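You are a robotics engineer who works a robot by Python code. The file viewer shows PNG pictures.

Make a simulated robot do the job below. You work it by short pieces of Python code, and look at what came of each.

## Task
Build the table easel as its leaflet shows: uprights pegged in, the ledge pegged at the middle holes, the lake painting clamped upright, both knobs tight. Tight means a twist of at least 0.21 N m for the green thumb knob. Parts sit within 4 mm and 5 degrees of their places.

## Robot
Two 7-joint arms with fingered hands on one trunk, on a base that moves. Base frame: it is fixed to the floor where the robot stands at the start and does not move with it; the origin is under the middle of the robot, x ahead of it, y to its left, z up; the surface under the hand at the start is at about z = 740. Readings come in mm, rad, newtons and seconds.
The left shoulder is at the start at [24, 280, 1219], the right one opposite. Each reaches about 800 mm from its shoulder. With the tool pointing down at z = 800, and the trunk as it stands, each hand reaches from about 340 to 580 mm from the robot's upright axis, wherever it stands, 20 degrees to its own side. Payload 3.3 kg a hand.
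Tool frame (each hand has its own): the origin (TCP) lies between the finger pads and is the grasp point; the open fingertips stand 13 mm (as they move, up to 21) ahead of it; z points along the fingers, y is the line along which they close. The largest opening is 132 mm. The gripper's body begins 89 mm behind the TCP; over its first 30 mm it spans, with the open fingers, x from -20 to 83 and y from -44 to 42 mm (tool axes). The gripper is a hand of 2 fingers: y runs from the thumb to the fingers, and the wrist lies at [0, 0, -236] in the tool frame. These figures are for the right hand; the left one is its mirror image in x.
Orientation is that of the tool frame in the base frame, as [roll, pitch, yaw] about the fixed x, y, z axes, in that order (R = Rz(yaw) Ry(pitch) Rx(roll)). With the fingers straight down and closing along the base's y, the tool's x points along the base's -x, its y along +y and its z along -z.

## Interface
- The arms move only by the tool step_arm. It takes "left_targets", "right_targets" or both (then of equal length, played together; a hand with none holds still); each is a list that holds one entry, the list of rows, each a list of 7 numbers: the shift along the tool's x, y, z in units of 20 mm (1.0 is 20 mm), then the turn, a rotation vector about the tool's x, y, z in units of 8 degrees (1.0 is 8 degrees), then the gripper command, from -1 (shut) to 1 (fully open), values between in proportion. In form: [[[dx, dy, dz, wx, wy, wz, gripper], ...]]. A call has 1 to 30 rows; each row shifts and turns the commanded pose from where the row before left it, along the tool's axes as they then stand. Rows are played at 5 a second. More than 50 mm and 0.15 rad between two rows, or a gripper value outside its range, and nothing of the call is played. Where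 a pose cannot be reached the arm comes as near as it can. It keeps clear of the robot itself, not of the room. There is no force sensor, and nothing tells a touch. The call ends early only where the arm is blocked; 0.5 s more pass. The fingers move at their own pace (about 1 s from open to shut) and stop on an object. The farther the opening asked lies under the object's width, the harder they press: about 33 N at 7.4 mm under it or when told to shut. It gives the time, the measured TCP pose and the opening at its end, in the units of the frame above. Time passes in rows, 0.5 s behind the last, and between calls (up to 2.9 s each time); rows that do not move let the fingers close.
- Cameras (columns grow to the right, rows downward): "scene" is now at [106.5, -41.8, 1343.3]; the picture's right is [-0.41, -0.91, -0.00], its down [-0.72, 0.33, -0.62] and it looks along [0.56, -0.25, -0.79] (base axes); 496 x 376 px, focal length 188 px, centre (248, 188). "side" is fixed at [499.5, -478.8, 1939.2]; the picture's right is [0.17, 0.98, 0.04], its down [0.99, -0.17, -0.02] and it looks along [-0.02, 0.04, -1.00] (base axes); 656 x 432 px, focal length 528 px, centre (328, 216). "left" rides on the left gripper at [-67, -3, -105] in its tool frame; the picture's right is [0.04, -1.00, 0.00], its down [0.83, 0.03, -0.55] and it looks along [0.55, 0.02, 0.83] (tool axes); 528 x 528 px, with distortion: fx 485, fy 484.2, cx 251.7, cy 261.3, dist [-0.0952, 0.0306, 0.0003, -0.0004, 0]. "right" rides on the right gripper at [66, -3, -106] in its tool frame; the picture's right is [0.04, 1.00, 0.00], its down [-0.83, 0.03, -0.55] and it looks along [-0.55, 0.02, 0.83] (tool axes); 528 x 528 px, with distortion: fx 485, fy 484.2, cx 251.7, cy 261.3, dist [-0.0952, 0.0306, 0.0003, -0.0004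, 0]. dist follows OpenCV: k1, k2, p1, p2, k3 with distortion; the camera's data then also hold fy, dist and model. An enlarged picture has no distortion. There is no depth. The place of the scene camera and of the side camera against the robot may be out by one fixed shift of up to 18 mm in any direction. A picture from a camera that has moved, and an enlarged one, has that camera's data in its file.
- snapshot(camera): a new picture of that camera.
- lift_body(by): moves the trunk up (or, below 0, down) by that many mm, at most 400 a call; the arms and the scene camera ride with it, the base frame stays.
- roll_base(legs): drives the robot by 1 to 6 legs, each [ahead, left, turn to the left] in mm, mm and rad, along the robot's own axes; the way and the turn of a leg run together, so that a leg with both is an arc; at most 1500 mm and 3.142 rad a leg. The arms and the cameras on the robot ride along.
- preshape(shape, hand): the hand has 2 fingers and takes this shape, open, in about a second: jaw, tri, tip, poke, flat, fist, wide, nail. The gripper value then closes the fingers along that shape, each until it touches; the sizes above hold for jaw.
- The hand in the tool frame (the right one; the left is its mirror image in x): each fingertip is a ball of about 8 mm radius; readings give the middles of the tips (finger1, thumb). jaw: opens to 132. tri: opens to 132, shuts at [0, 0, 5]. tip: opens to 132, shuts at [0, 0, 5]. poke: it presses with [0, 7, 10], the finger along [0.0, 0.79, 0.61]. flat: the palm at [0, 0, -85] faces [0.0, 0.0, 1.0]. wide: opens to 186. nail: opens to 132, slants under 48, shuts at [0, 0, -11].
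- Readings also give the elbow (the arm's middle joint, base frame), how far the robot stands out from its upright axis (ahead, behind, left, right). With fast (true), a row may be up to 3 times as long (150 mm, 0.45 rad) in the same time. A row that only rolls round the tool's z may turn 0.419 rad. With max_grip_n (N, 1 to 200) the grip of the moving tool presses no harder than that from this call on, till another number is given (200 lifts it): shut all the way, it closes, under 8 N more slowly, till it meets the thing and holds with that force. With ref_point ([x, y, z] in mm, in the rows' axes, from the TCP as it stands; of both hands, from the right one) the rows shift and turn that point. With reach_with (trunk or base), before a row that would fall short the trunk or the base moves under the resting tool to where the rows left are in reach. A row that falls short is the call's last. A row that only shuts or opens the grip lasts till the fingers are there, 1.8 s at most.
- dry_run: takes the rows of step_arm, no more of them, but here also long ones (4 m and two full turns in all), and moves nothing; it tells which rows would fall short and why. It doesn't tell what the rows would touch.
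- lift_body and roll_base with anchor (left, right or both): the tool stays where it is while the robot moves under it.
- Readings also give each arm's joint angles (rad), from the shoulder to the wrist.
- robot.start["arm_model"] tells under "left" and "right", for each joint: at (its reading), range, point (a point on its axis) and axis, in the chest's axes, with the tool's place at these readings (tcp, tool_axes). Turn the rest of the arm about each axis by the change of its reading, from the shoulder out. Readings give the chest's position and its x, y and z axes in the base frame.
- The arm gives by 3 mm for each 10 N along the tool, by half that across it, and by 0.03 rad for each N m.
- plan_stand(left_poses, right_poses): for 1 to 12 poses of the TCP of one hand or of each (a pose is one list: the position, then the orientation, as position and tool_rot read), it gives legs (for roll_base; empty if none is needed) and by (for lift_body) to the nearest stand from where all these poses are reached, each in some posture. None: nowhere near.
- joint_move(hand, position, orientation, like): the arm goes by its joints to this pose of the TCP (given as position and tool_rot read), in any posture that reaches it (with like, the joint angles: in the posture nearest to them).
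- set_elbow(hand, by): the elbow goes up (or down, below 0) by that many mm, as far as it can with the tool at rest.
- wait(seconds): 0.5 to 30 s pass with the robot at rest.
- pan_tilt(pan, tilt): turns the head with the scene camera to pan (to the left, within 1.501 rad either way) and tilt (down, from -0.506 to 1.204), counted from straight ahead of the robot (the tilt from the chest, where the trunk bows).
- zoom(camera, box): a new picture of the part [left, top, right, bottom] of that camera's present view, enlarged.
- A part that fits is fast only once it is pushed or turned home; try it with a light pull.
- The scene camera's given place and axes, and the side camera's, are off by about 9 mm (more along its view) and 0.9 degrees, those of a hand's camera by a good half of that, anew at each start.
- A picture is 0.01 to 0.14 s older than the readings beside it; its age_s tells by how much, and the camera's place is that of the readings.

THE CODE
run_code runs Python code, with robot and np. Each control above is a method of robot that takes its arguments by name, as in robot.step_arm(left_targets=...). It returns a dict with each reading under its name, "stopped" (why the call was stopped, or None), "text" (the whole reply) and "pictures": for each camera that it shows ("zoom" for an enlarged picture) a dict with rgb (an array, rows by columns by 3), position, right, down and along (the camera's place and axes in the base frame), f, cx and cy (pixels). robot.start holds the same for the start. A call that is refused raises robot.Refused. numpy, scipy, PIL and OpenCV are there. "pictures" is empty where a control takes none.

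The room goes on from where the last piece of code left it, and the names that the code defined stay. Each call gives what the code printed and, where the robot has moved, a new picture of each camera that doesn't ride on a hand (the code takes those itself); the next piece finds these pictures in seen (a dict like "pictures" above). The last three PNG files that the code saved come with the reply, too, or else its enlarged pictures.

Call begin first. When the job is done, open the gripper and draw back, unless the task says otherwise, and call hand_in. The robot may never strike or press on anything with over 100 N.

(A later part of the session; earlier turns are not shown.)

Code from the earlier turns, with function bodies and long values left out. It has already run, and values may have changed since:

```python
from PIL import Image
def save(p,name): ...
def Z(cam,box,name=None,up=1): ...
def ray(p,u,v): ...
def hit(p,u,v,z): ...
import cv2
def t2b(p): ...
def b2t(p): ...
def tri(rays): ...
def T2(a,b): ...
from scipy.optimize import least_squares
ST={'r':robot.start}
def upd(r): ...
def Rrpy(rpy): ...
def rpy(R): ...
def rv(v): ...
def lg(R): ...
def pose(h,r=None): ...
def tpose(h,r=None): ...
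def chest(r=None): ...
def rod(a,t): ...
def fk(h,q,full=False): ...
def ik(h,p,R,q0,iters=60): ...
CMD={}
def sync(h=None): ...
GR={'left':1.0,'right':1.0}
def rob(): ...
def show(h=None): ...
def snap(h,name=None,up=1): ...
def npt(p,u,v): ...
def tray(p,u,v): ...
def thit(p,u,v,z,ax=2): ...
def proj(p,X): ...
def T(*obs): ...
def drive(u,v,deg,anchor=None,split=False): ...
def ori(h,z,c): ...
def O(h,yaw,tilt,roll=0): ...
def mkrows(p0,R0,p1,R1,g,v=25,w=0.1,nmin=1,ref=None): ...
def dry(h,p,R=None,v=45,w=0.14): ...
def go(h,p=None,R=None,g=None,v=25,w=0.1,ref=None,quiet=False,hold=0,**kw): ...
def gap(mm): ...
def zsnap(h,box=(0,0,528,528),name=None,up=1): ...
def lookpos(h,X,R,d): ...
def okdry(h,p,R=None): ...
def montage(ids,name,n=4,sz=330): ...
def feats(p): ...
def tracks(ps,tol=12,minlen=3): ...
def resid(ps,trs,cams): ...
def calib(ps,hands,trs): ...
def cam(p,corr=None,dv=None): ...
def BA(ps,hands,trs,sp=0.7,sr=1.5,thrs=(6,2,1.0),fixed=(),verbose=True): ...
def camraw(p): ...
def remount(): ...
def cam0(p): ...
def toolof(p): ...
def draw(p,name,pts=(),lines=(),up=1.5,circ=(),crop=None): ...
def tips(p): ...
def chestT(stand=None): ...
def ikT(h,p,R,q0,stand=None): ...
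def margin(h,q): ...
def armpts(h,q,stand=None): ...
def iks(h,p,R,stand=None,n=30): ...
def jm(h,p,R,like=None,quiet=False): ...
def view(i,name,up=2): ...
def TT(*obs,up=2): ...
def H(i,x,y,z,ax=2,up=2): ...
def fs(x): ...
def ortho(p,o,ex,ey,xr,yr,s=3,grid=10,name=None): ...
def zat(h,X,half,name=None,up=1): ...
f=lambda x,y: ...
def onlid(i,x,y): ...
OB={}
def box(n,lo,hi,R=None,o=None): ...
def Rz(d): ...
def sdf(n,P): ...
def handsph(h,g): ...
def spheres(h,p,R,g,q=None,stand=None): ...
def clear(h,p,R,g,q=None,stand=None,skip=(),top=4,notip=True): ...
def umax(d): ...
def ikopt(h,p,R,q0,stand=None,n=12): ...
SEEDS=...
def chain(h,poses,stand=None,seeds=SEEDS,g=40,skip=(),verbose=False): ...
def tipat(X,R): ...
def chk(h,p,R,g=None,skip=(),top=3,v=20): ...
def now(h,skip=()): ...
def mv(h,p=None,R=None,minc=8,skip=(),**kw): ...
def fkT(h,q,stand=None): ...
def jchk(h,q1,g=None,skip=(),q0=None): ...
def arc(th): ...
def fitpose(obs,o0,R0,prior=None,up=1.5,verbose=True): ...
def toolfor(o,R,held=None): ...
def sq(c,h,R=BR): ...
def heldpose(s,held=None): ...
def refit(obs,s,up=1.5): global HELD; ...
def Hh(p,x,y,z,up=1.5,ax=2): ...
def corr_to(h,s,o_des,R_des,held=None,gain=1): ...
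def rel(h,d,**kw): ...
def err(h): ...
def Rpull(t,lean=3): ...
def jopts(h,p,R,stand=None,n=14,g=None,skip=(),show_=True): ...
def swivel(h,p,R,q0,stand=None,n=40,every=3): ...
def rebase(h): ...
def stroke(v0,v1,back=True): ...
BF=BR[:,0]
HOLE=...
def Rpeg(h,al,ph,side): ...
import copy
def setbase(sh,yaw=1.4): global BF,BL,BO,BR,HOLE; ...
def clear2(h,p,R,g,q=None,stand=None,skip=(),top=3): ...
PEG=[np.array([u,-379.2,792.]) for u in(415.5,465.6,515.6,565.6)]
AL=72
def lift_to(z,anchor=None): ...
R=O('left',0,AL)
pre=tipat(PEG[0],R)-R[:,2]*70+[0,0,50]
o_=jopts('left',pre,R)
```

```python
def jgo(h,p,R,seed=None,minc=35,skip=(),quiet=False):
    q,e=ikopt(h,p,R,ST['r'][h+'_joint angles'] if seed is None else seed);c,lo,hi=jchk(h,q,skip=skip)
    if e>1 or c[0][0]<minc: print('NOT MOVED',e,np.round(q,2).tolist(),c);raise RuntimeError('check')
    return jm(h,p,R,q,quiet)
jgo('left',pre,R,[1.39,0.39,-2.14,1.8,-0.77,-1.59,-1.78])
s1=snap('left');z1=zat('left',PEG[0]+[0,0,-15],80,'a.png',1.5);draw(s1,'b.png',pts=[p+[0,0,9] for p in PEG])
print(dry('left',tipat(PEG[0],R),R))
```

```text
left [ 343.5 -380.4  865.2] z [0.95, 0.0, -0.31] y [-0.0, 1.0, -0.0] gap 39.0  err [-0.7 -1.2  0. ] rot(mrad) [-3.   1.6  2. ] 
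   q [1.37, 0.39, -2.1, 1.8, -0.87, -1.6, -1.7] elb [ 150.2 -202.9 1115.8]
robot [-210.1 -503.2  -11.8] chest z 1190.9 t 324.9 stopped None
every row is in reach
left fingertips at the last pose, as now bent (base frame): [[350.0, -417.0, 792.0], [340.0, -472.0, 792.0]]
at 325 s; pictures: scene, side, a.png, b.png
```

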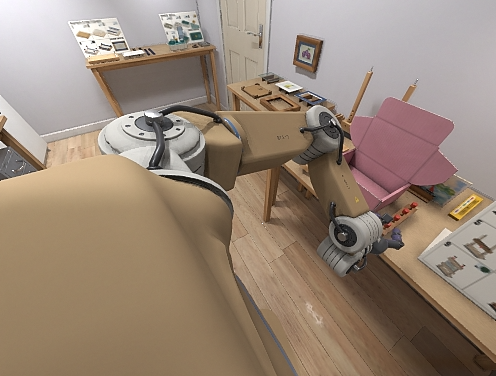

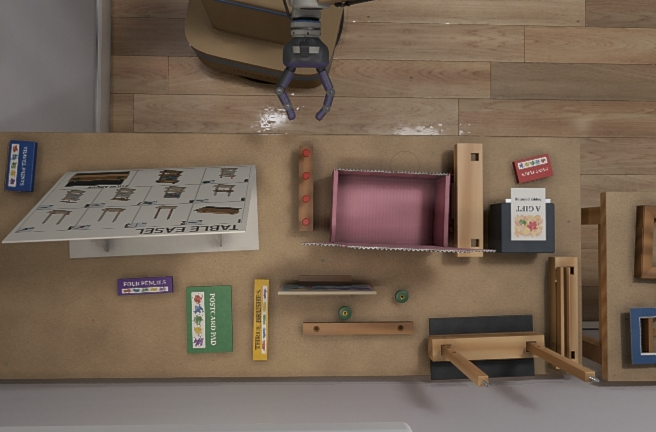

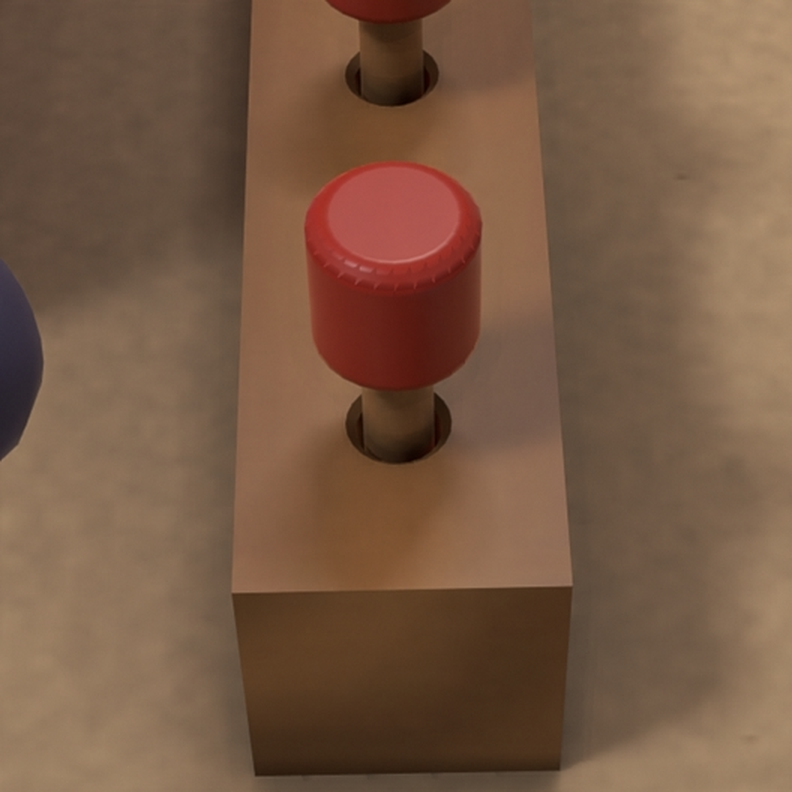

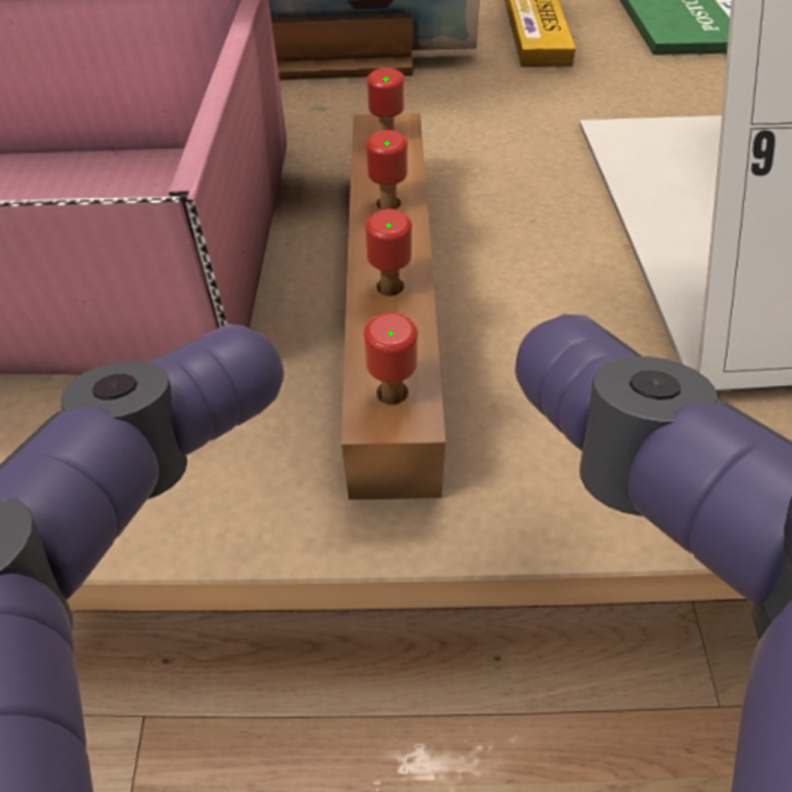

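```python
zs=zat('side',[490,-379,800],50);draw(zs,'a.png',pts=[p+[0,0,9] for p in PEG],up=1.5)
def redblobs(p,minA=40):
    im=p['rgb'].astype(float);m=((im[...,0]>1.9*im[...,1])&(im[...,0]>1.9*im[...,2])&(im[...,0]>50)&(np.abs(im[...,1]-im[...,2])<0.25*im[...,0]-8)).astype(np.uint8)
    m=cv2.morphologyEx(m,cv2.MORPH_CLOSE,np.ones((3,3),np.uint8));n,l,st,c=cv2.connectedComponentsWithStats(m);return [(c[i],st[i]) for i in range(1,n) if st[i,4]>minA]
for c,st in redblobs(zs): print(thit(zs,*c,797),st)
print(T((z1,*f(394,213)),(zs,*sorted(redblobs(zs),key=lambda b:b[0][1])[0][0])))
U=415.5
print('head L/R',Hh(z1,305,232,U,ax=0),Hh(z1,483,230,U,ax=0),'top centre',Hh(z1,394,213,U,ax=0),'bottom front',Hh(z1,397,390,U-6.5,ax=0))
print('shaft',Hh(z1,363,420,U,ax=0),Hh(z1,433,418,U,ax=0),'rack top',Hh(z1,398,425,U,ax=0),Hh(z1,256,776,740),Hh(z1,560,770,740))
```

```text
[ 415.2 -378.3  797. ] [315  53  31  32 822]
[ 465.3 -378.3  797. ] [314 152  32  32 822]
[ 515.3 -378.4  797. ] [314 251  32  33 813]
[ 565.3 -378.4  797. ] [313 351  32  32 800]
(array([ 416. , -378.9,  802.3]), array([0.6, 0.6]))
head L/R [ 415.5 -371.5  800.6] [ 415.5 -387.4  800.3] top centre [ 415.5 -379.5  802.8] bottom front [ 409.  -379.4  785.9]
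shaft [ 415.5 -375.9  773.5] [ 415.5 -382.8  773.5] rack top [ 415.5 -379.4  772.5] [ 395.1 -363.7  740. ] [ 395.1 -395.3  740. ]
at 325 s; pictures: a.png
```

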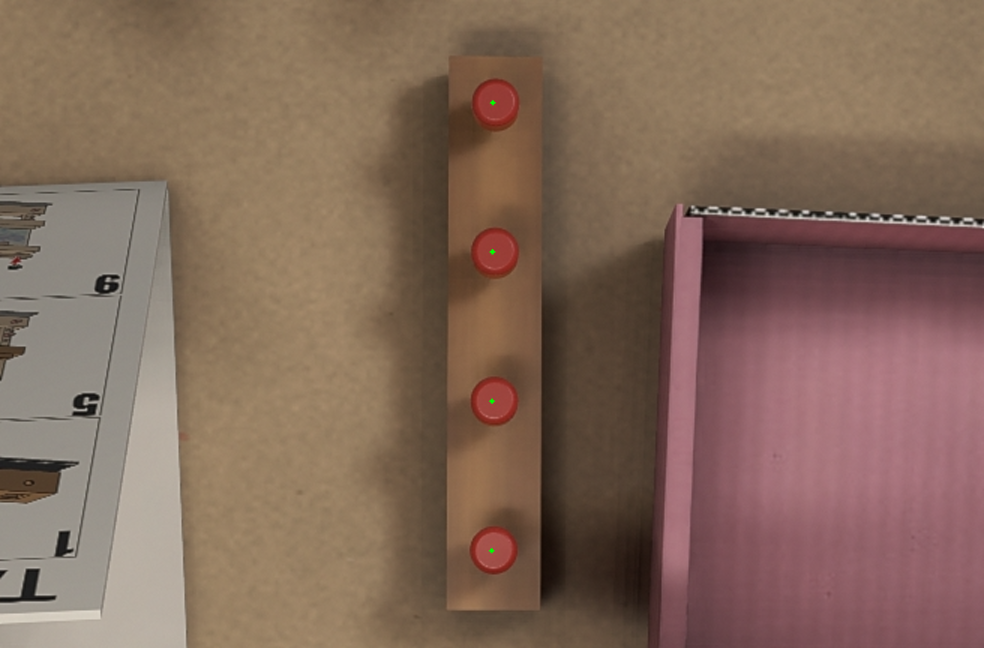

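```python
PEG=[np.array([u,-379.0,794.]) for u in(415.6,465.6,515.6,565.6)]
def settle(h,p,R,n=2,tol=0.5):
    "nudge the command until the measured tool is at p,R"
    for k in range(n):
        s=snap(h);tp,tR=toolof(s);d=np.array(p)-tp
        if np.linalg.norm(d)<tol and np.linalg.norm(lg(R@tR.T))<0.004: return s
        go(h,CMD[h][0]+d*(1 if k==0 else 0.7),rv(lg(R@tR.T)*0.7)@CMD[h][1],quiet=True)
    return snap(h)
def grabpeg(k,yw):
    R=O('left',yw,AL);p=tipat(PEG[k],R);sk=['peg%d'%(i+1) for i in range(k+1)]
    mv('left',p-R[:,2]*25+[0,0,8],R,g=gap(30),v=15,skip=sk,minc=5,quiet=True)
    mv('left',p,R,v=8,skip=sk,minc=5,quiet=True)
    s=settle('left',p,R,1);print(toolof(s)[0]-p,ST['r']['left_fingertips'])
    return s
s=grabpeg(0,0);draw(s,'a.png',up=2,pts=[PEG[0]+[0,0,8.5]],crop=(100,130,428,400))
zs=zat('side',PEG[0],36,'b.png',1.2)
```

```text
[ 0.6  2.  -0.3] [[-0.2, 22.9, 5.1], [-0.4, -23.0, 5.0]]
at 329 s; pictures: scene, side, a.png, b.png
```

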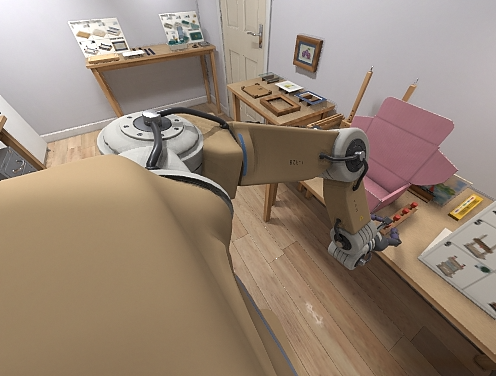

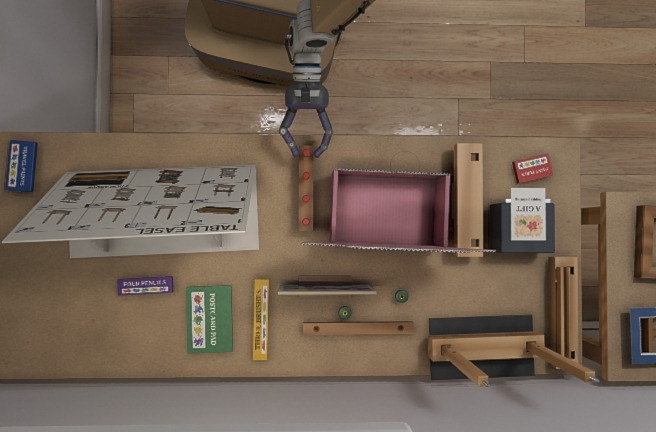

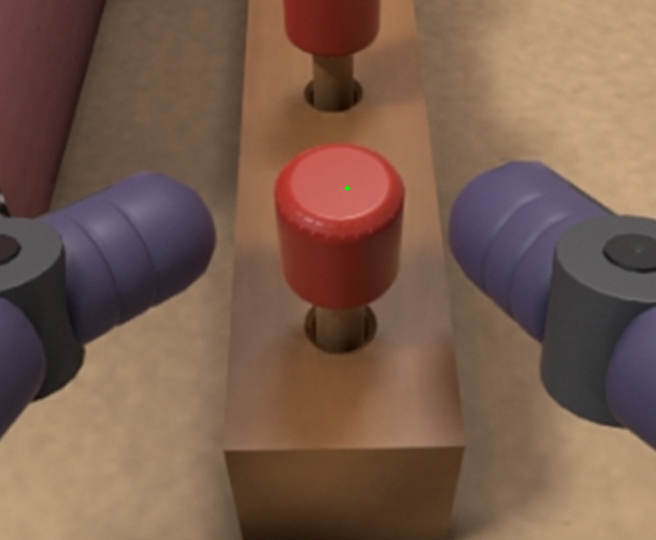

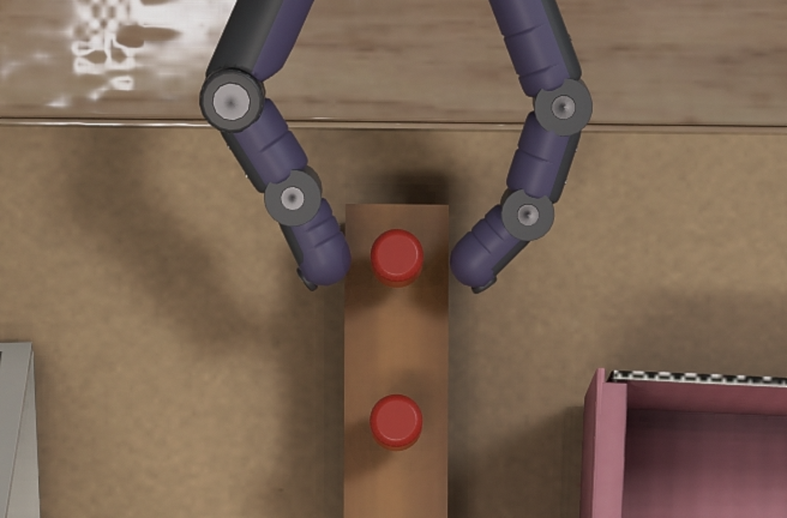

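```python
rel('left',[0,-0.9,0],quiet=True)
go('left',g=-1,max_grip_n=7,hold=3,quiet=True);print(ST['r']['left_finger_gap'],ST['r']['left_fingertips'])
go('left',g=-1,max_grip_n=14,hold=2,quiet=True);print(ST['r']['left_finger_gap'],ST['r']['left_fingertips'])
s0=snap('left')
rel('left',[0,0,45],v=6,quiet=True);del OB['peg1']
rel('left',[-30,0,40],v=12,hold=2)
s=snap('left');z=zsnap('left',(180,195,360,375),'a.png',1.5)
zs=zat('side',CMD['left'][0],36,'b.png',1.2)
```

```text
13.0 [[0.1, 13.2, 4.7], [0.6, -14.1, 4.6]]
12.0 [[0.1, 13.2, 4.7], [-0.5, -13.1, 3.6]]
left [ 382.6 -379.   882.4] z [0.95, 0.0, -0.31] y [-0.0, 1.0, -0.0] gap 11.9  err [1.2 0.7 0.8] rot(mrad) [-2.8  3.   5.7] 
   q [1.51, 0.39, -2.25, 1.76, -0.54, -1.45, -1.92] elb [ 155.6 -201.1 1153.3]
robot [-210.1 -503.2  -11.8] chest z 1193.5 t 335.5 stopped None
at 336 s; pictures: scene, side, a.png, b.png
```

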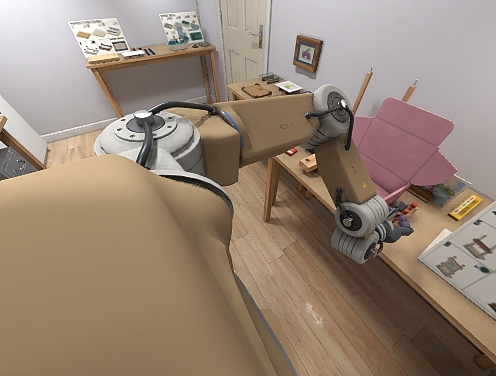

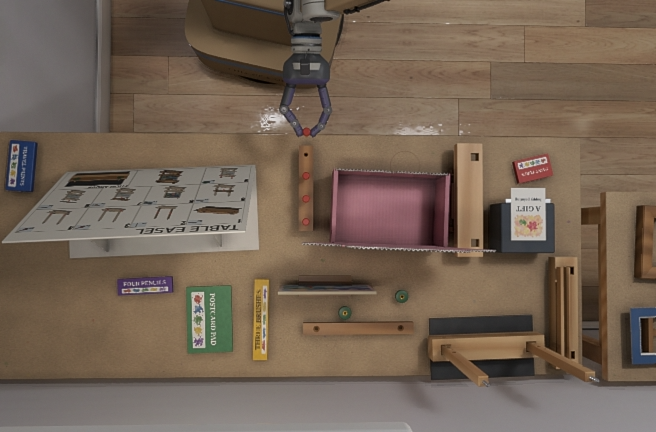

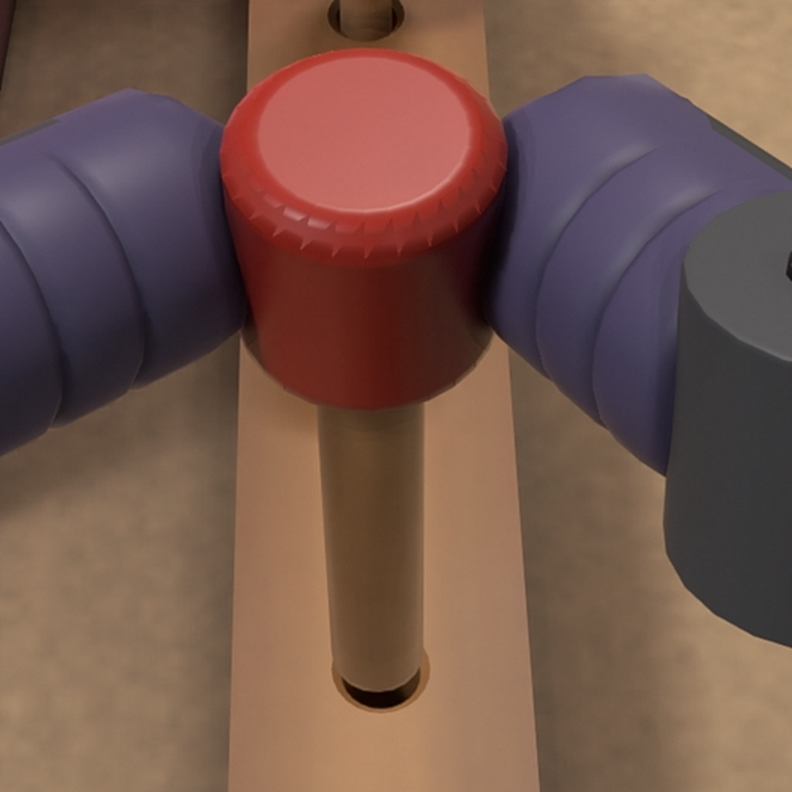

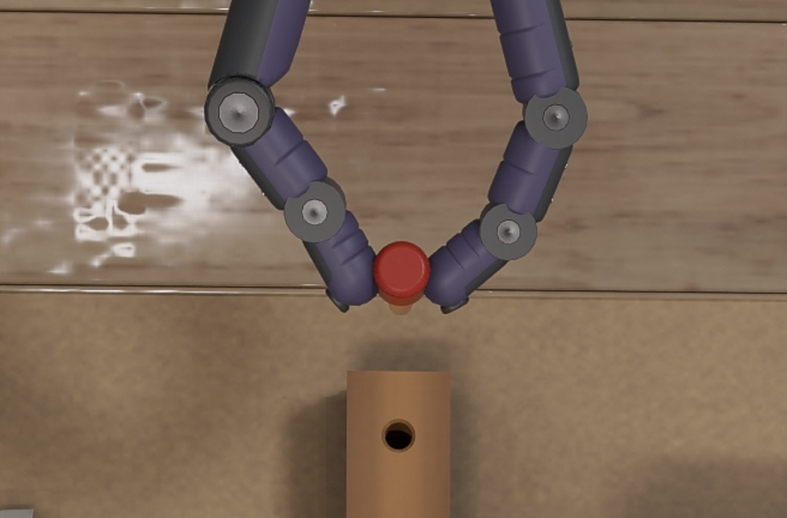

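```python
from scipy.spatial import ConvexHull
from scipy.ndimage import map_coordinates,gaussian_filter
def ring(r,z,n=72): t=np.linspace(0,2*np.pi,n,endpoint=False);return np.c_[r*np.cos(t),r*np.sin(t),np.full(n,z)]
def pegmodel(L):
    # origin: underside of head, +z toward the tip
    f_=[(8-2+2*np.sin(a),2-2*np.cos(a)) for a in np.linspace(0,np.pi/2,5)]
    head=np.vstack([ring(r,-18+d) for r,d in f_]+[ring(8,-1.2),ring(6.8,0)])
    shaft=np.vstack([ring(3.5,0),ring(3.5,L-1.5),ring(2.3,L)])
    return [head,shaft]
def silpts(p,parts,o,R,step=8):
    out=[];hs=[]
    for M_ in parts:
        uv=proj(p,o+M_@R.T);h=ConvexHull(uv);hs.append((uv,h))
    for k,(uv,h) in enumerate(hs):
        vs=h.vertices;acc=0
        for a,b in zip(vs,np.roll(vs,-1)):
            d=uv[b]-uv[a];l=np.linalg.norm(d);n=np.array([d[1],-d[0]])/l;t=acc
            while t<l:
                x=uv[a]+d*t/l
                if not any((hs[j][1].equations@np.r_[x,1]).max()<3 for j in range(k)): out.append((k,a,b,t/l,x,n))
                t+=step
            acc=t-l
    return out
def edge_along(p,x,n,w):
    if 'sm' not in p: p['sm']=gaussian_filter(np.log(p['rgb'].astype(float)+12),(0.9,0.9,0))
    ts=np.arange(-w,w+.01,0.25);tg=np.array([-n[1],n[0]]);pr=0
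    for k in(-1.5,0,1.5):
        q=x+ts[:,None]*n+k*tg;pr=pr+np.stack([map_coordinates(p['sm'][...,c],[q[:,1],q[:,0]],order=1,mode='nearest') for c in range(3)],1)/3
    g=np.linalg.norm(np.gradient(pr,axis=0),axis=1)*4*np.exp(-0.5*(ts/w)**2);i=g.argmax()
    return ts[i],g[i]
def silfit(pics,model,o,R,par=(),ws=(14,8,4,3),prior=None,ming=0.015,step=8):
    par=np.array(par,float)
    for w in ws:
        parts=model(*par);E=[]
        for p in pics:
            H_,W_=p['rgb'].shape[:2];w_=w*p.get('ws',1)
            for k,a,b,t,x,n in silpts(p,parts,o,R,step*p.get('ws',1)):
                if not(3<x[0]<W_-4 and 3<x[1]<H_-4): continue
                d,g=edge_along(p,x,n,w_)
                if g>ming and abs(d)<w_-0.3: E.append((p,k,a,b,t,x+d*n,n))
        grp=[(p,[e for e in E if e[0] is p]) for p in pics]
        def F(x):
            oo=o+x[:3];RR=rv(x[3:6]/100)@R;pp=model(*(par+x[6:]));r=[]
            for p,es in grp:
                if not es: continue
                X_=np.array([pp[k][a]*(1-t)+pp[k][b]*t for _,k,a,b,t,_,_ in es]);r.append(((proj(p,oo+X_@RR.T)-np.array([e[5] for e in es]))*np.array([e[6] for e in es])).sum(1))
            r.append(x/30)
            if prior: r.append(prior(oo,RR))
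            return np.concatenate(r)
        s_=least_squares(F,np.zeros(6+len(par)),loss='cauchy',f_scale=max(0.7,w/5));o=o+s_.x[:3];R=rv(s_.x[3:6]/100)@R;par=par+s_.x[6:]
    return o,R,par,float(np.median(np.abs(s_.fun[:len(E)])))
def drawsil(p,parts,o,R,name=None,up=1.5,extra=None):
    im=draw(p,None,up=up,**(extra or {}))
    for k,a,b,t,x,n in silpts(p,parts,o,R,7): cv2.circle(im,tuple(np.round(((x+.5)*up-.5)*16).astype(int).tolist()),20,(0,255,0),-1,cv2.LINE_AA,4)
    if name: Image.fromarray(im).save(name)
    return im
tp,tR=toolof(z);zs['ws']=0.4
R0=np.diag([1,-1,-1.]);o0=tp+4.3*tR[:,2]-[0,0,9.5]
for L0 in(40,):
    o,R,par,m=silfit([z],pegmodel,o0,R0,[L0],ws=(25,14,8,4,3),prior=lambda o,R:(R[:2,2])*1000);print(o,o-o0,par,m,R[:,2]*1000)
    o2,R2,par2,m=silfit([z],pegmodel,o,R,par,ws=(4,3));print(o2,par2,m,R2[:,2]*1000)
drawsil(z,pegmodel(*par),o,R,'a.png');drawsil(zs,pegmodel(*par),o,R,'b.png',up=2)
```

```text
[ 390.9 -378.7  866.6] [ 4.4  0.5 -4.8] [45.] 0.8754032676222581 [   -0.1    -0.5 -1000. ]
[ 391.2 -378.7  865.3] [37.] 0.43217459052267226 [-115.3   -2.2 -993.3]
at 336 s; pictures: a.png, b.png
```

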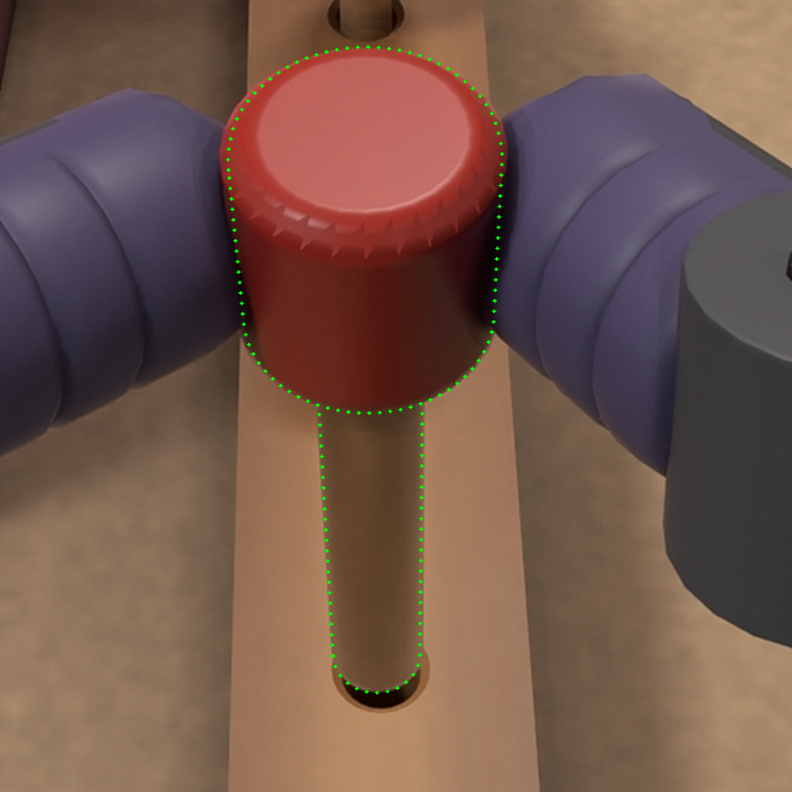

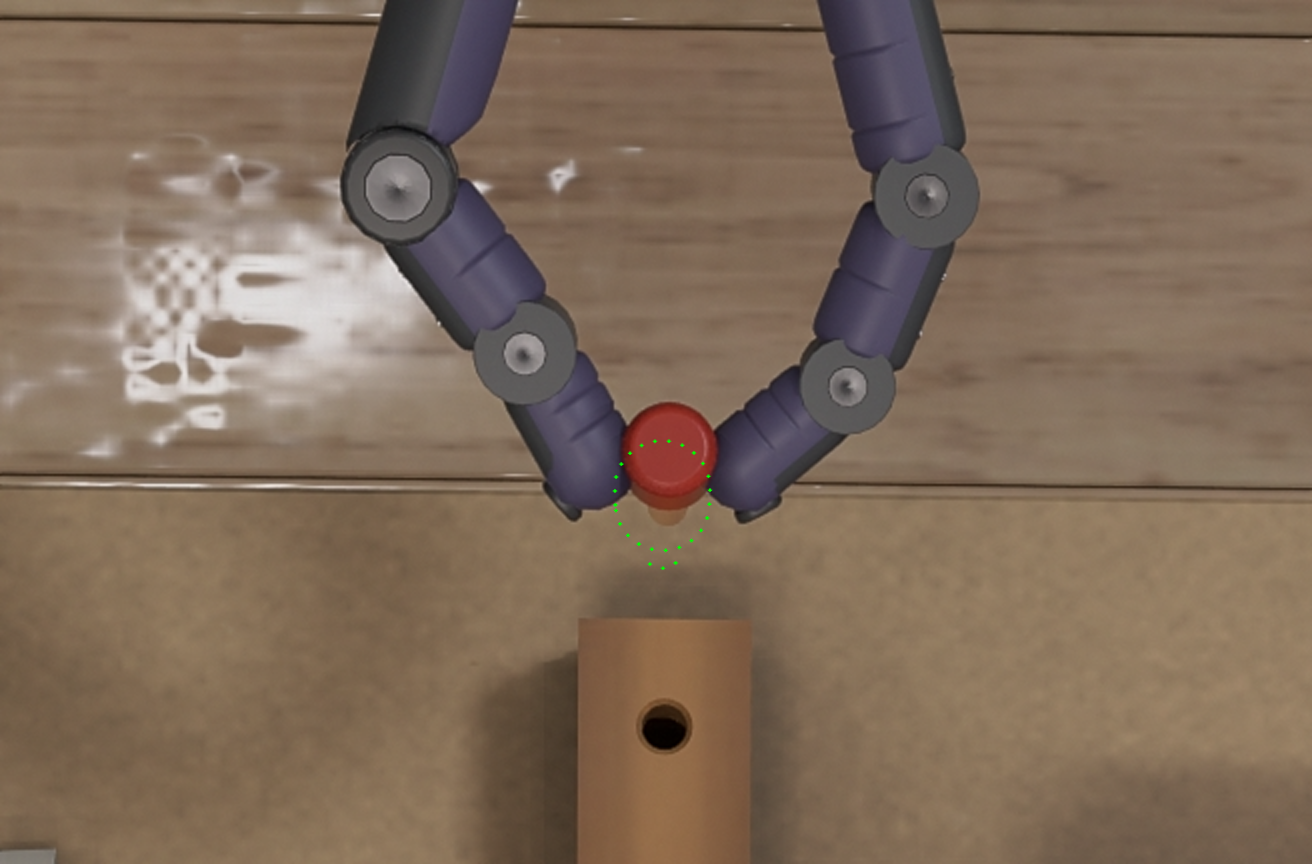

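```python
tipc=tp+4.3*tR[:,2];zs['ws']=0.35
o0=tipc+[-1.5,0.3,-7.5]
def bothfit(pics,o,R,par,ws=(14,8,5,3),off=True):
    return silfit(pics,pegmodel,o,R,par,ws=ws)
o,R,par,m=silfit([z,zs],pegmodel,o0,R0,[43],ws=(14,8,5,3),step=8);print(o,par,m,R[:,2]*1000,'tips in peg',R.T@(tipc-o))
drawsil(z,pegmodel(*par),o,R,'a.png');im=drawsil(zs,pegmodel(*par),o,R,None,up=4);Image.fromarray(im[650:1200,1000:1650]).save('b.png')
```

```text
[ 385.8 -378.7  874. ] [45.3] 0.4179927804550344 [    1.     -2.7 -1000. ] tips in peg [ 0.8  0.3 -6.9]
at 336 s; pictures: a.png, b.png
```

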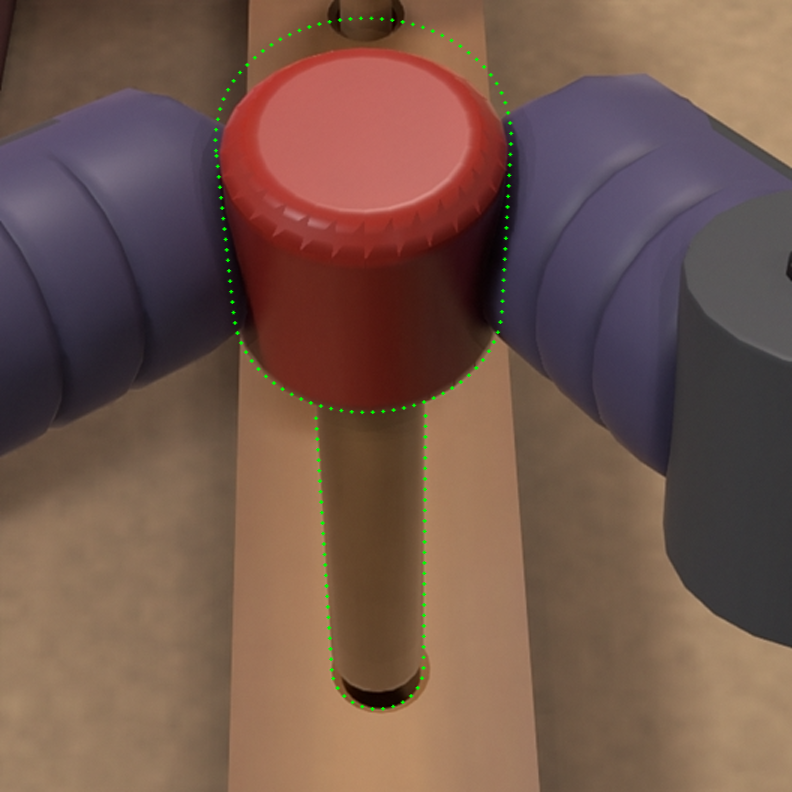

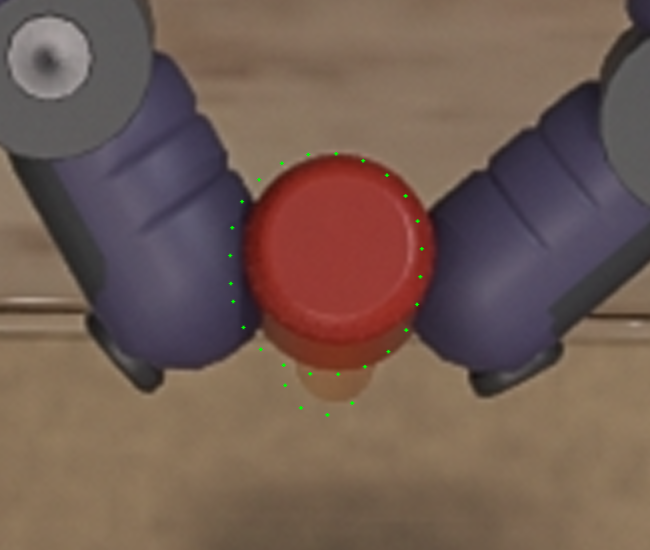

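```python
def pegmodel(L,HL=16,rh=7.8,rs_=3.4):
    f_=[(rh-2+2*np.sin(a),2-2*np.cos(a)) for a in np.linspace(0,np.pi/2,5)]
    head=np.vstack([ring(r,-HL+d) for r,d in f_]+[ring(rh,-1.2),ring(rh-1.2,0)])
    shaft=np.vstack([ring(rs_,0),ring(rs_,L-1.5),ring(rs_-1.2,L)])
    return [head,shaft]
zs['dv']=np.array([0,-1.3,0,0,0,0.])
o,R,par,m=silfit([z,zs],pegmodel,np.array([385.8,-378.7,874.1]),R0,[42,16,7.8,3.4],ws=(5,4,3,3),step=8);print(o,par.tolist(),m,R[:,2]*1000,'tips in peg',R.T@(tipc-o))
drawsil(z,pegmodel(*par),o,R,'a.png');im=drawsil(zs,pegmodel(*par),o,R,None,up=4);Image.fromarray(im[650:1200,1000:1650]).save('b.png')
```

```text
[ 385.5 -378.7  874.3] [42.397161324892494, 15.811251802820516, 7.790353692201219, 3.3957111815526573] 0.25945307352106484 [   -2.4    -2.4 -1000. ] tips in peg [ 1.   0.5 -6.5]
at 336 s; pictures: a.png, b.png
```

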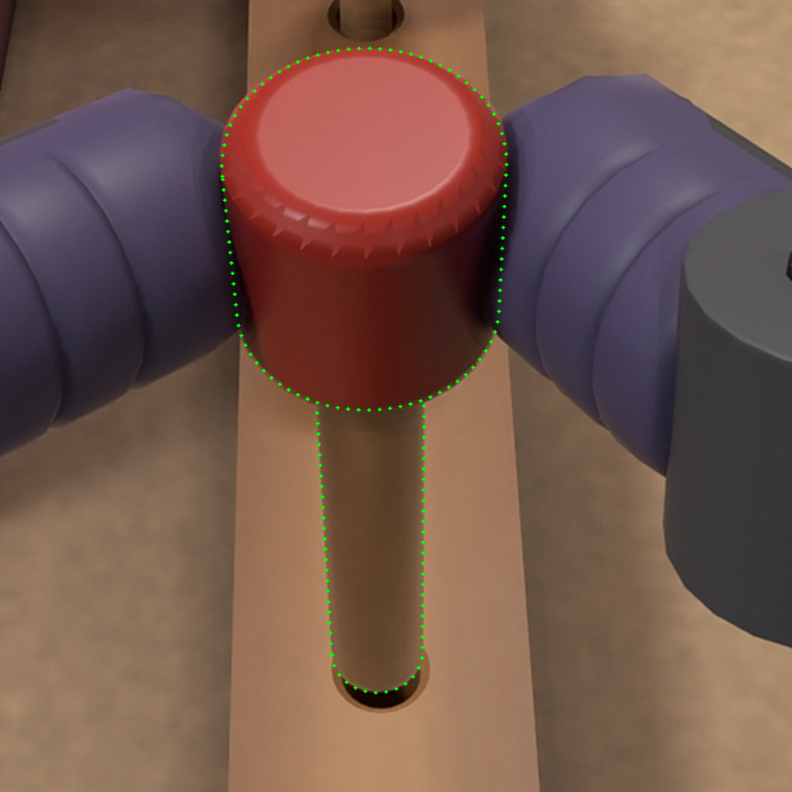

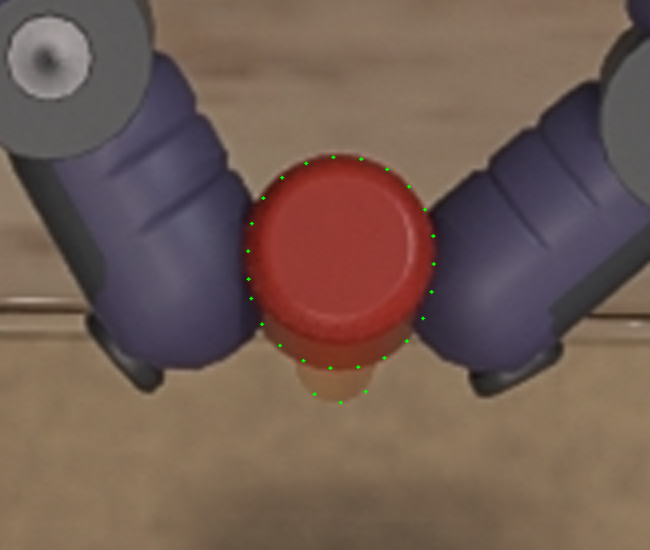

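```python
PP=[42.5,15.8,7.8,3.4];HELD=(tR.T@(o-tp),tR.T@R);HELD0=copy.deepcopy(HELD);print(HELD[0],HELD[1][:,2].round(4).tolist())
def at_stance(st,p,R):
    u,v,d=rob();c=ST['r']['chest position'][2];Q=Rz(d-st[2])
    return Q@(np.array(p,float)-[st[0],st[1],st[3]])+[u,v,c],Q@R
INS=(176,-170,-38,1280)
def to_insert():
    rel('left',[0,0,60],v=20,quiet=True)
    lift_to(1280);rebase('left')
    R=Rpeg('left',AL,0,-1);p=np.array([740,90,1000.])
    q=chain('left',[(p,R)],INS,[[1.2,1.2,-1.6,1.8,-0.8,-0.3,1.1]])[3][0];print(np.round(q,2).tolist())
    jgo('left',*at_stance(INS,p,R),q,minc=50)
    drive(-100,-170,-38);drive(176,-170,-38);s=rebase('left');show('left');print(now('left'))
    return s
s=to_insert()
z=zsnap('left',(180,195,360,375));o,R=heldpose(z);drawsil(z,pegmodel(*PP),o,R,'a.png');draw(s,'b.png',pts=list(HOLE.values()))
```

```text
[6.5 0.5 5.4] [0.9512, 0.0, 0.3085]
[-0.03, 2.03, -0.38, 2.16, -0.88, -0.13, 1.24]
Traceback (most recent call last):
  File "code87", line 15, in <module>
    s=to_insert()
  File "code87", line 12, in to_insert
    jgo('left',*at_stance(INS,p,R),q,minc=50)
    ~~~^^^^^^^^^^^^^^^^^^^^^^^^^^^^^^^^^^^^^^
  File "code80", line 5, in jgo
    return jm(h,p,R,q,quiet)
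  File "code20", line 4, in jm
    r=upd(robot.joint_move(hand=h,position=t2b(p).tolist(),orientation=rpy(RT@R),**kw))
          ~~~~~~~~~~~~~~~~^^^^^^^^^^^^^^^^^^^^^^^^^^^^^^^^^^^^^^^^^^^^^^^^^^^^^^^^^^^^
Refused: it found no way there; nothing moved
at 338 s; pictures: scene, side
```

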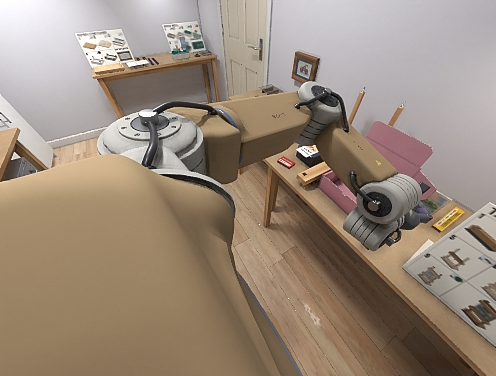

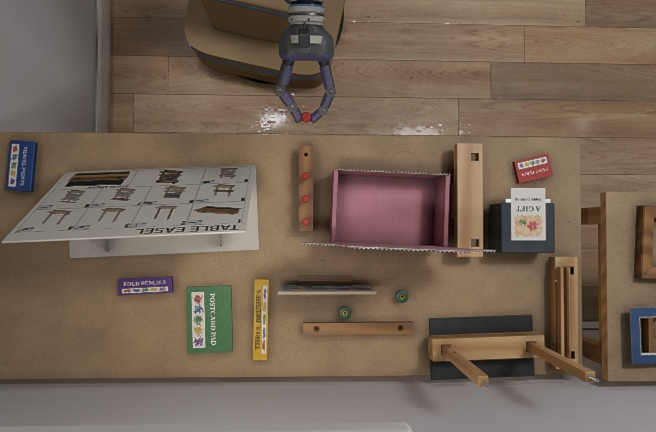

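```python
STL=(180,-70,-30,1280);STR=(180,-210,-30,1280)
for st,ks in((STL,(('bL',0),('uL',0))),(STR,(('bR',25),('uR',15)))):
    for k,ph in ks:
        R=Rpeg('left',AL,ph,-1)
        chain('left',[(np.array([745,90 if st is STL else -30,930.]),Rpeg('left',AL,0,-1)),(tipat(HOLE[k]-BF*55,R),R),(tipat(HOLE[k]-BF*8,R),R)],st,SEEDS[:3],verbose=True)
R=Rpeg('left',AL,0,-1);p=np.array([745,90,930.])
pw,Rw=at_stance(STL,p,R);print(pw)
Rmid=Rw@rv([0,0,np.pi*0.95]);
for sg in(1,-1):
    Rm=Rw@rv([0,0,sg*2.6]);q,e=ikopt('left',pw,Rm,ST['r']['left_joint angles']);print(sg,np.round(q,2).tolist(),e,jchk('left',q))
```

```text
score 0.32 margin 0.32 (np.float64(44.9364408535523), 'upL')
   [1.74, 0.98, -2.07, 1.87, -1.15, -0.32, 1.41]
   [1.0, 0.95, -1.6, 1.43, -0.83, -0.5, 0.89]
   [1.05, 0.86, -1.6, 1.17, -0.82, -0.37, 0.76]
score 0.32 margin 0.32 (np.float64(36.44018304141227), 'upL')
   [1.74, 0.98, -2.07, 1.87, -1.15, -0.32, 1.41]
   [1.27, 1.0, -1.78, 1.54, -0.94, -0.42, 1.02]
   [1.27, 0.91, -1.75, 1.27, -0.92, -0.3, 0.87]
score 0.30 margin 0.31 (np.float64(30.1753788895453), 'lid')
   [1.73, 1.05, -2.06, 1.89, -1.15, -0.34, 1.35]
   [0.68, 1.05, -1.3, 1.41, -0.44, -0.19, 0.69]
   [0.82, 0.95, -1.38, 1.15, -0.49, -0.03, 0.65]
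score 0.31 margin 0.31 (np.float64(43.919303964509254), 'upR')
   [1.73, 1.05, -2.06, 1.89, -1.15, -0.34, 1.35]
   [1.06, 1.06, -1.53, 1.54, -0.74, -0.33, 0.9]
   [1.13, 0.96, -1.58, 1.27, -0.74, -0.18, 0.81]
[ 276.8 -174.9  929.4]
1 [0.53, -0.11, 0.76, 1.69, -1.44, -1.98, -2.97] 38.734405307821376 ([(157, 'pbox', 'tip'), (172, 'table', 'finger'), (184, 'clamp', 'tip')], array([ 295.1, -471.9,  905.8]), array([ 414.2, -183.3, 1172.3]))
-1 [1.76, 0.96, -2.09, 1.86, -1.14, -0.32, -2.27] 0.01232010408488637 ([(150, 'pbox', 'tip'), (196, 'table', 'finger'), (197, 'clamp', 'tip')], array([ 276.8, -376.7,  929.4]), array([ 384. , -174.9, 1031.5]))
at 338 s; pictures: none, as the robot has not moved
```

```python
def to_insert(st,v):
    R=Rpeg('left',AL,0,-1);p=np.array([745,v,930.])
    pw,Rw=at_stance(STL,[745,90,930.],R)
    jgo('left',pw,Rw,[1.74,0.98,-2.07,1.87,-1.15,-0.32,1.41],minc=50,quiet=True)
    drive(-120,STL[1],-30);drive(176,STL[1],-30);s=rebase('left');show('left');print(now('left'))
    return s
s=to_insert(STL,90)
z=zsnap('left',(180,195,360,375));o,R=heldpose(z);drawsil(z,pegmodel(*PP),o,R,'a.png');draw(s,'b.png',pts=list(HOLE.values()))
```

```text
Traceback (most recent call last):
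  File "code89", line 8, in <module>
    s=to_insert(STL,90)
  File "code89", line 5, in to_insert
    jgo('left',pw,Rw,[1.74,0.98,-2.07,1.87,-1.15,-0.32,1.41],minc=50,quiet=True)
    ~~~^^^^^^^^^^^^^^^^^^^^^^^^^^^^^^^^^^^^^^^^^^^^^^^^^^^^^^^^^^^^^^^^^^^^^^^^^
  File "code80", line 5, in jgo
    return jm(h,p,R,q,quiet)
  File "code20", line 4, in jm
    r=upd(robot.joint_move(hand=h,position=t2b(p).tolist(),orientation=rpy(RT@R),**kw))
          ~~~~~~~~~~~~~~~~^^^^^^^^^^^^^^^^^^^^^^^^^^^^^^^^^^^^^^^^^^^^^^^^^^^^^^^^^^^^
Refused: it found no way there; nothing moved
at 338 s; pictures: scene, side
```

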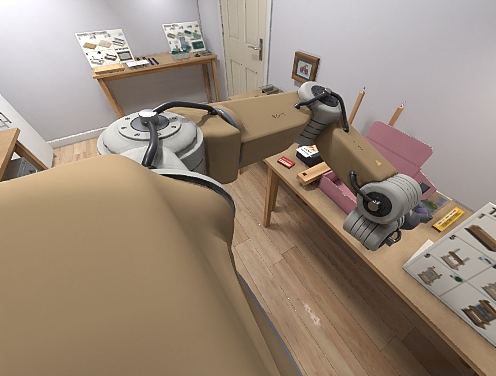

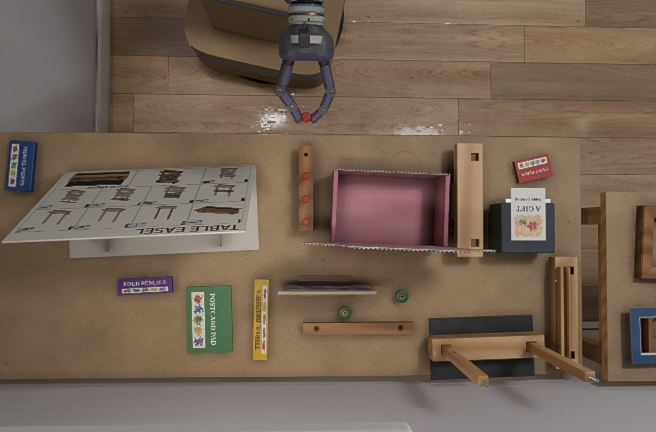

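```python
Rm=Rw@rv([0,0,-3.1])
print(dry('left',pw,Rm))
mv('left',pw,Rm,minc=40)
def roll(h,a,w=0.25):
    n=int(np.ceil(abs(a)/w));rows=[[0,0,0,0,0,float(a/n/np.radians(8)),float(GR[h])]]*n
    r=upd(robot.step_arm(**{h+'_targets':[rows]}))
    if r['stopped']: print('STOPPED',r['stopped']);sync(h);raise RuntimeError('stopped')
    CMD[h]=(CMD[h][0],CMD[h][1]@rv([0,0,a]))
print(robot.dry_run(left_targets=[[[0,0,0,0,0,3.1/13/np.radians(8),-1]]*13])['text'])
print(robot.dry_run(left_targets=[[[0,0,0,0,0,(3.1-2*np.pi)/13/np.radians(8),-1]]*13])['text'])
```

```text
every row is in reach
left fingertips at the last pose, as now bent (base frame): [[240.0, -205.0, 924.0], [243.0, -232.0, 925.0]]
left [ 275.6 -173.6  929.9] z [0.29, 0.1, -0.95] y [-0.3, 0.96, 0.01] gap 11.9  err [-1.2  1.3  0.5] rot(mrad) [-8.   3.7 -1.8] 
   q [1.79, 0.98, -2.13, 1.88, -1.11, -0.31, -1.78] elb [  88.9  -46.1 1306.3]
robot [-210.1 -503.2  -11.8] chest z 1281.0 t 341.7 stopped None
   path [(181, 'pbox', 'tip'), (199, 'clamp', 'tip'), (201, 'table', 'finger')] now [(194, 'pbox', 'tip'), (197, 'clamp', 'tip'), (202, 'table', 'finger')]
left hand would fall short: row 6, 7, 8, 9, 10, 11, 12, 13 (row 6: joint 3, 7 at its end (1 is at the shoulder); short by 1.0 mm and 0.087 rad; another posture of the arm reaches the last pose; with reach_with the robot looks for a place from which the rows are in reach)
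left fingertips at the last pose, as now bent (base frame): [[244.0, -233.0, 924.0], [239.0, -206.0, 925.0]]
every row is in reach
left fingertips at the last pose, as now bent (base frame): [[244.0, -233.0, 924.0], [239.0, -206.0, 925.0]]
at 342 s; pictures: scene, side
```

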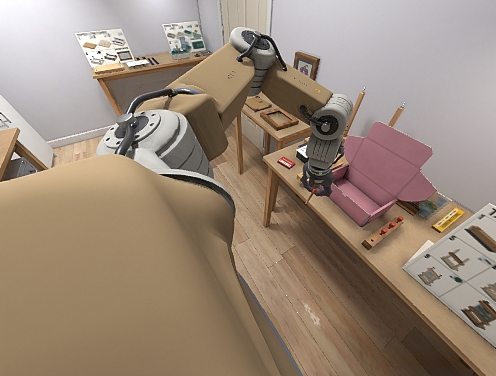

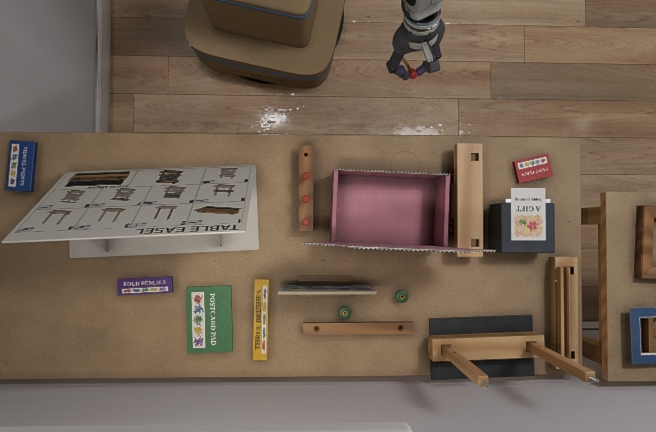

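```python
roll('left',3.1-2*np.pi)
drive(-120,STL[1],-30);drive(176,STL[1],-30);s=rebase('left');show('left');print(now('left'))
z=zsnap('left',(180,195,360,375));o,R=heldpose(z);drawsil(z,pegmodel(*PP),o,R,'a.png');draw(s,'b.png',pts=list(HOLE.values()))
```

```text
left [743.7  86.8 928.9] z [0.3, 0.0, -0.95] y [0.02, -1.0, 0.0] gap 11.7  err [-0.6  1.4  0. ] rot(mrad) [-0.6  0.1 -1.1] 
   q [1.61, 1.03, -1.82, 1.88, -1.28, -0.36, 1.38] elb [ 606.4  275.7 1269.3]
robot [181.7 -70.5 -30.1] chest z 1274.0 t 351.5 stopped None
[(79, 'upL', 'tip'), (94, 'stL', 'block'), (104, 'lid', 'camera')]
at 351 s; pictures: scene, side, a.png, b.png
```

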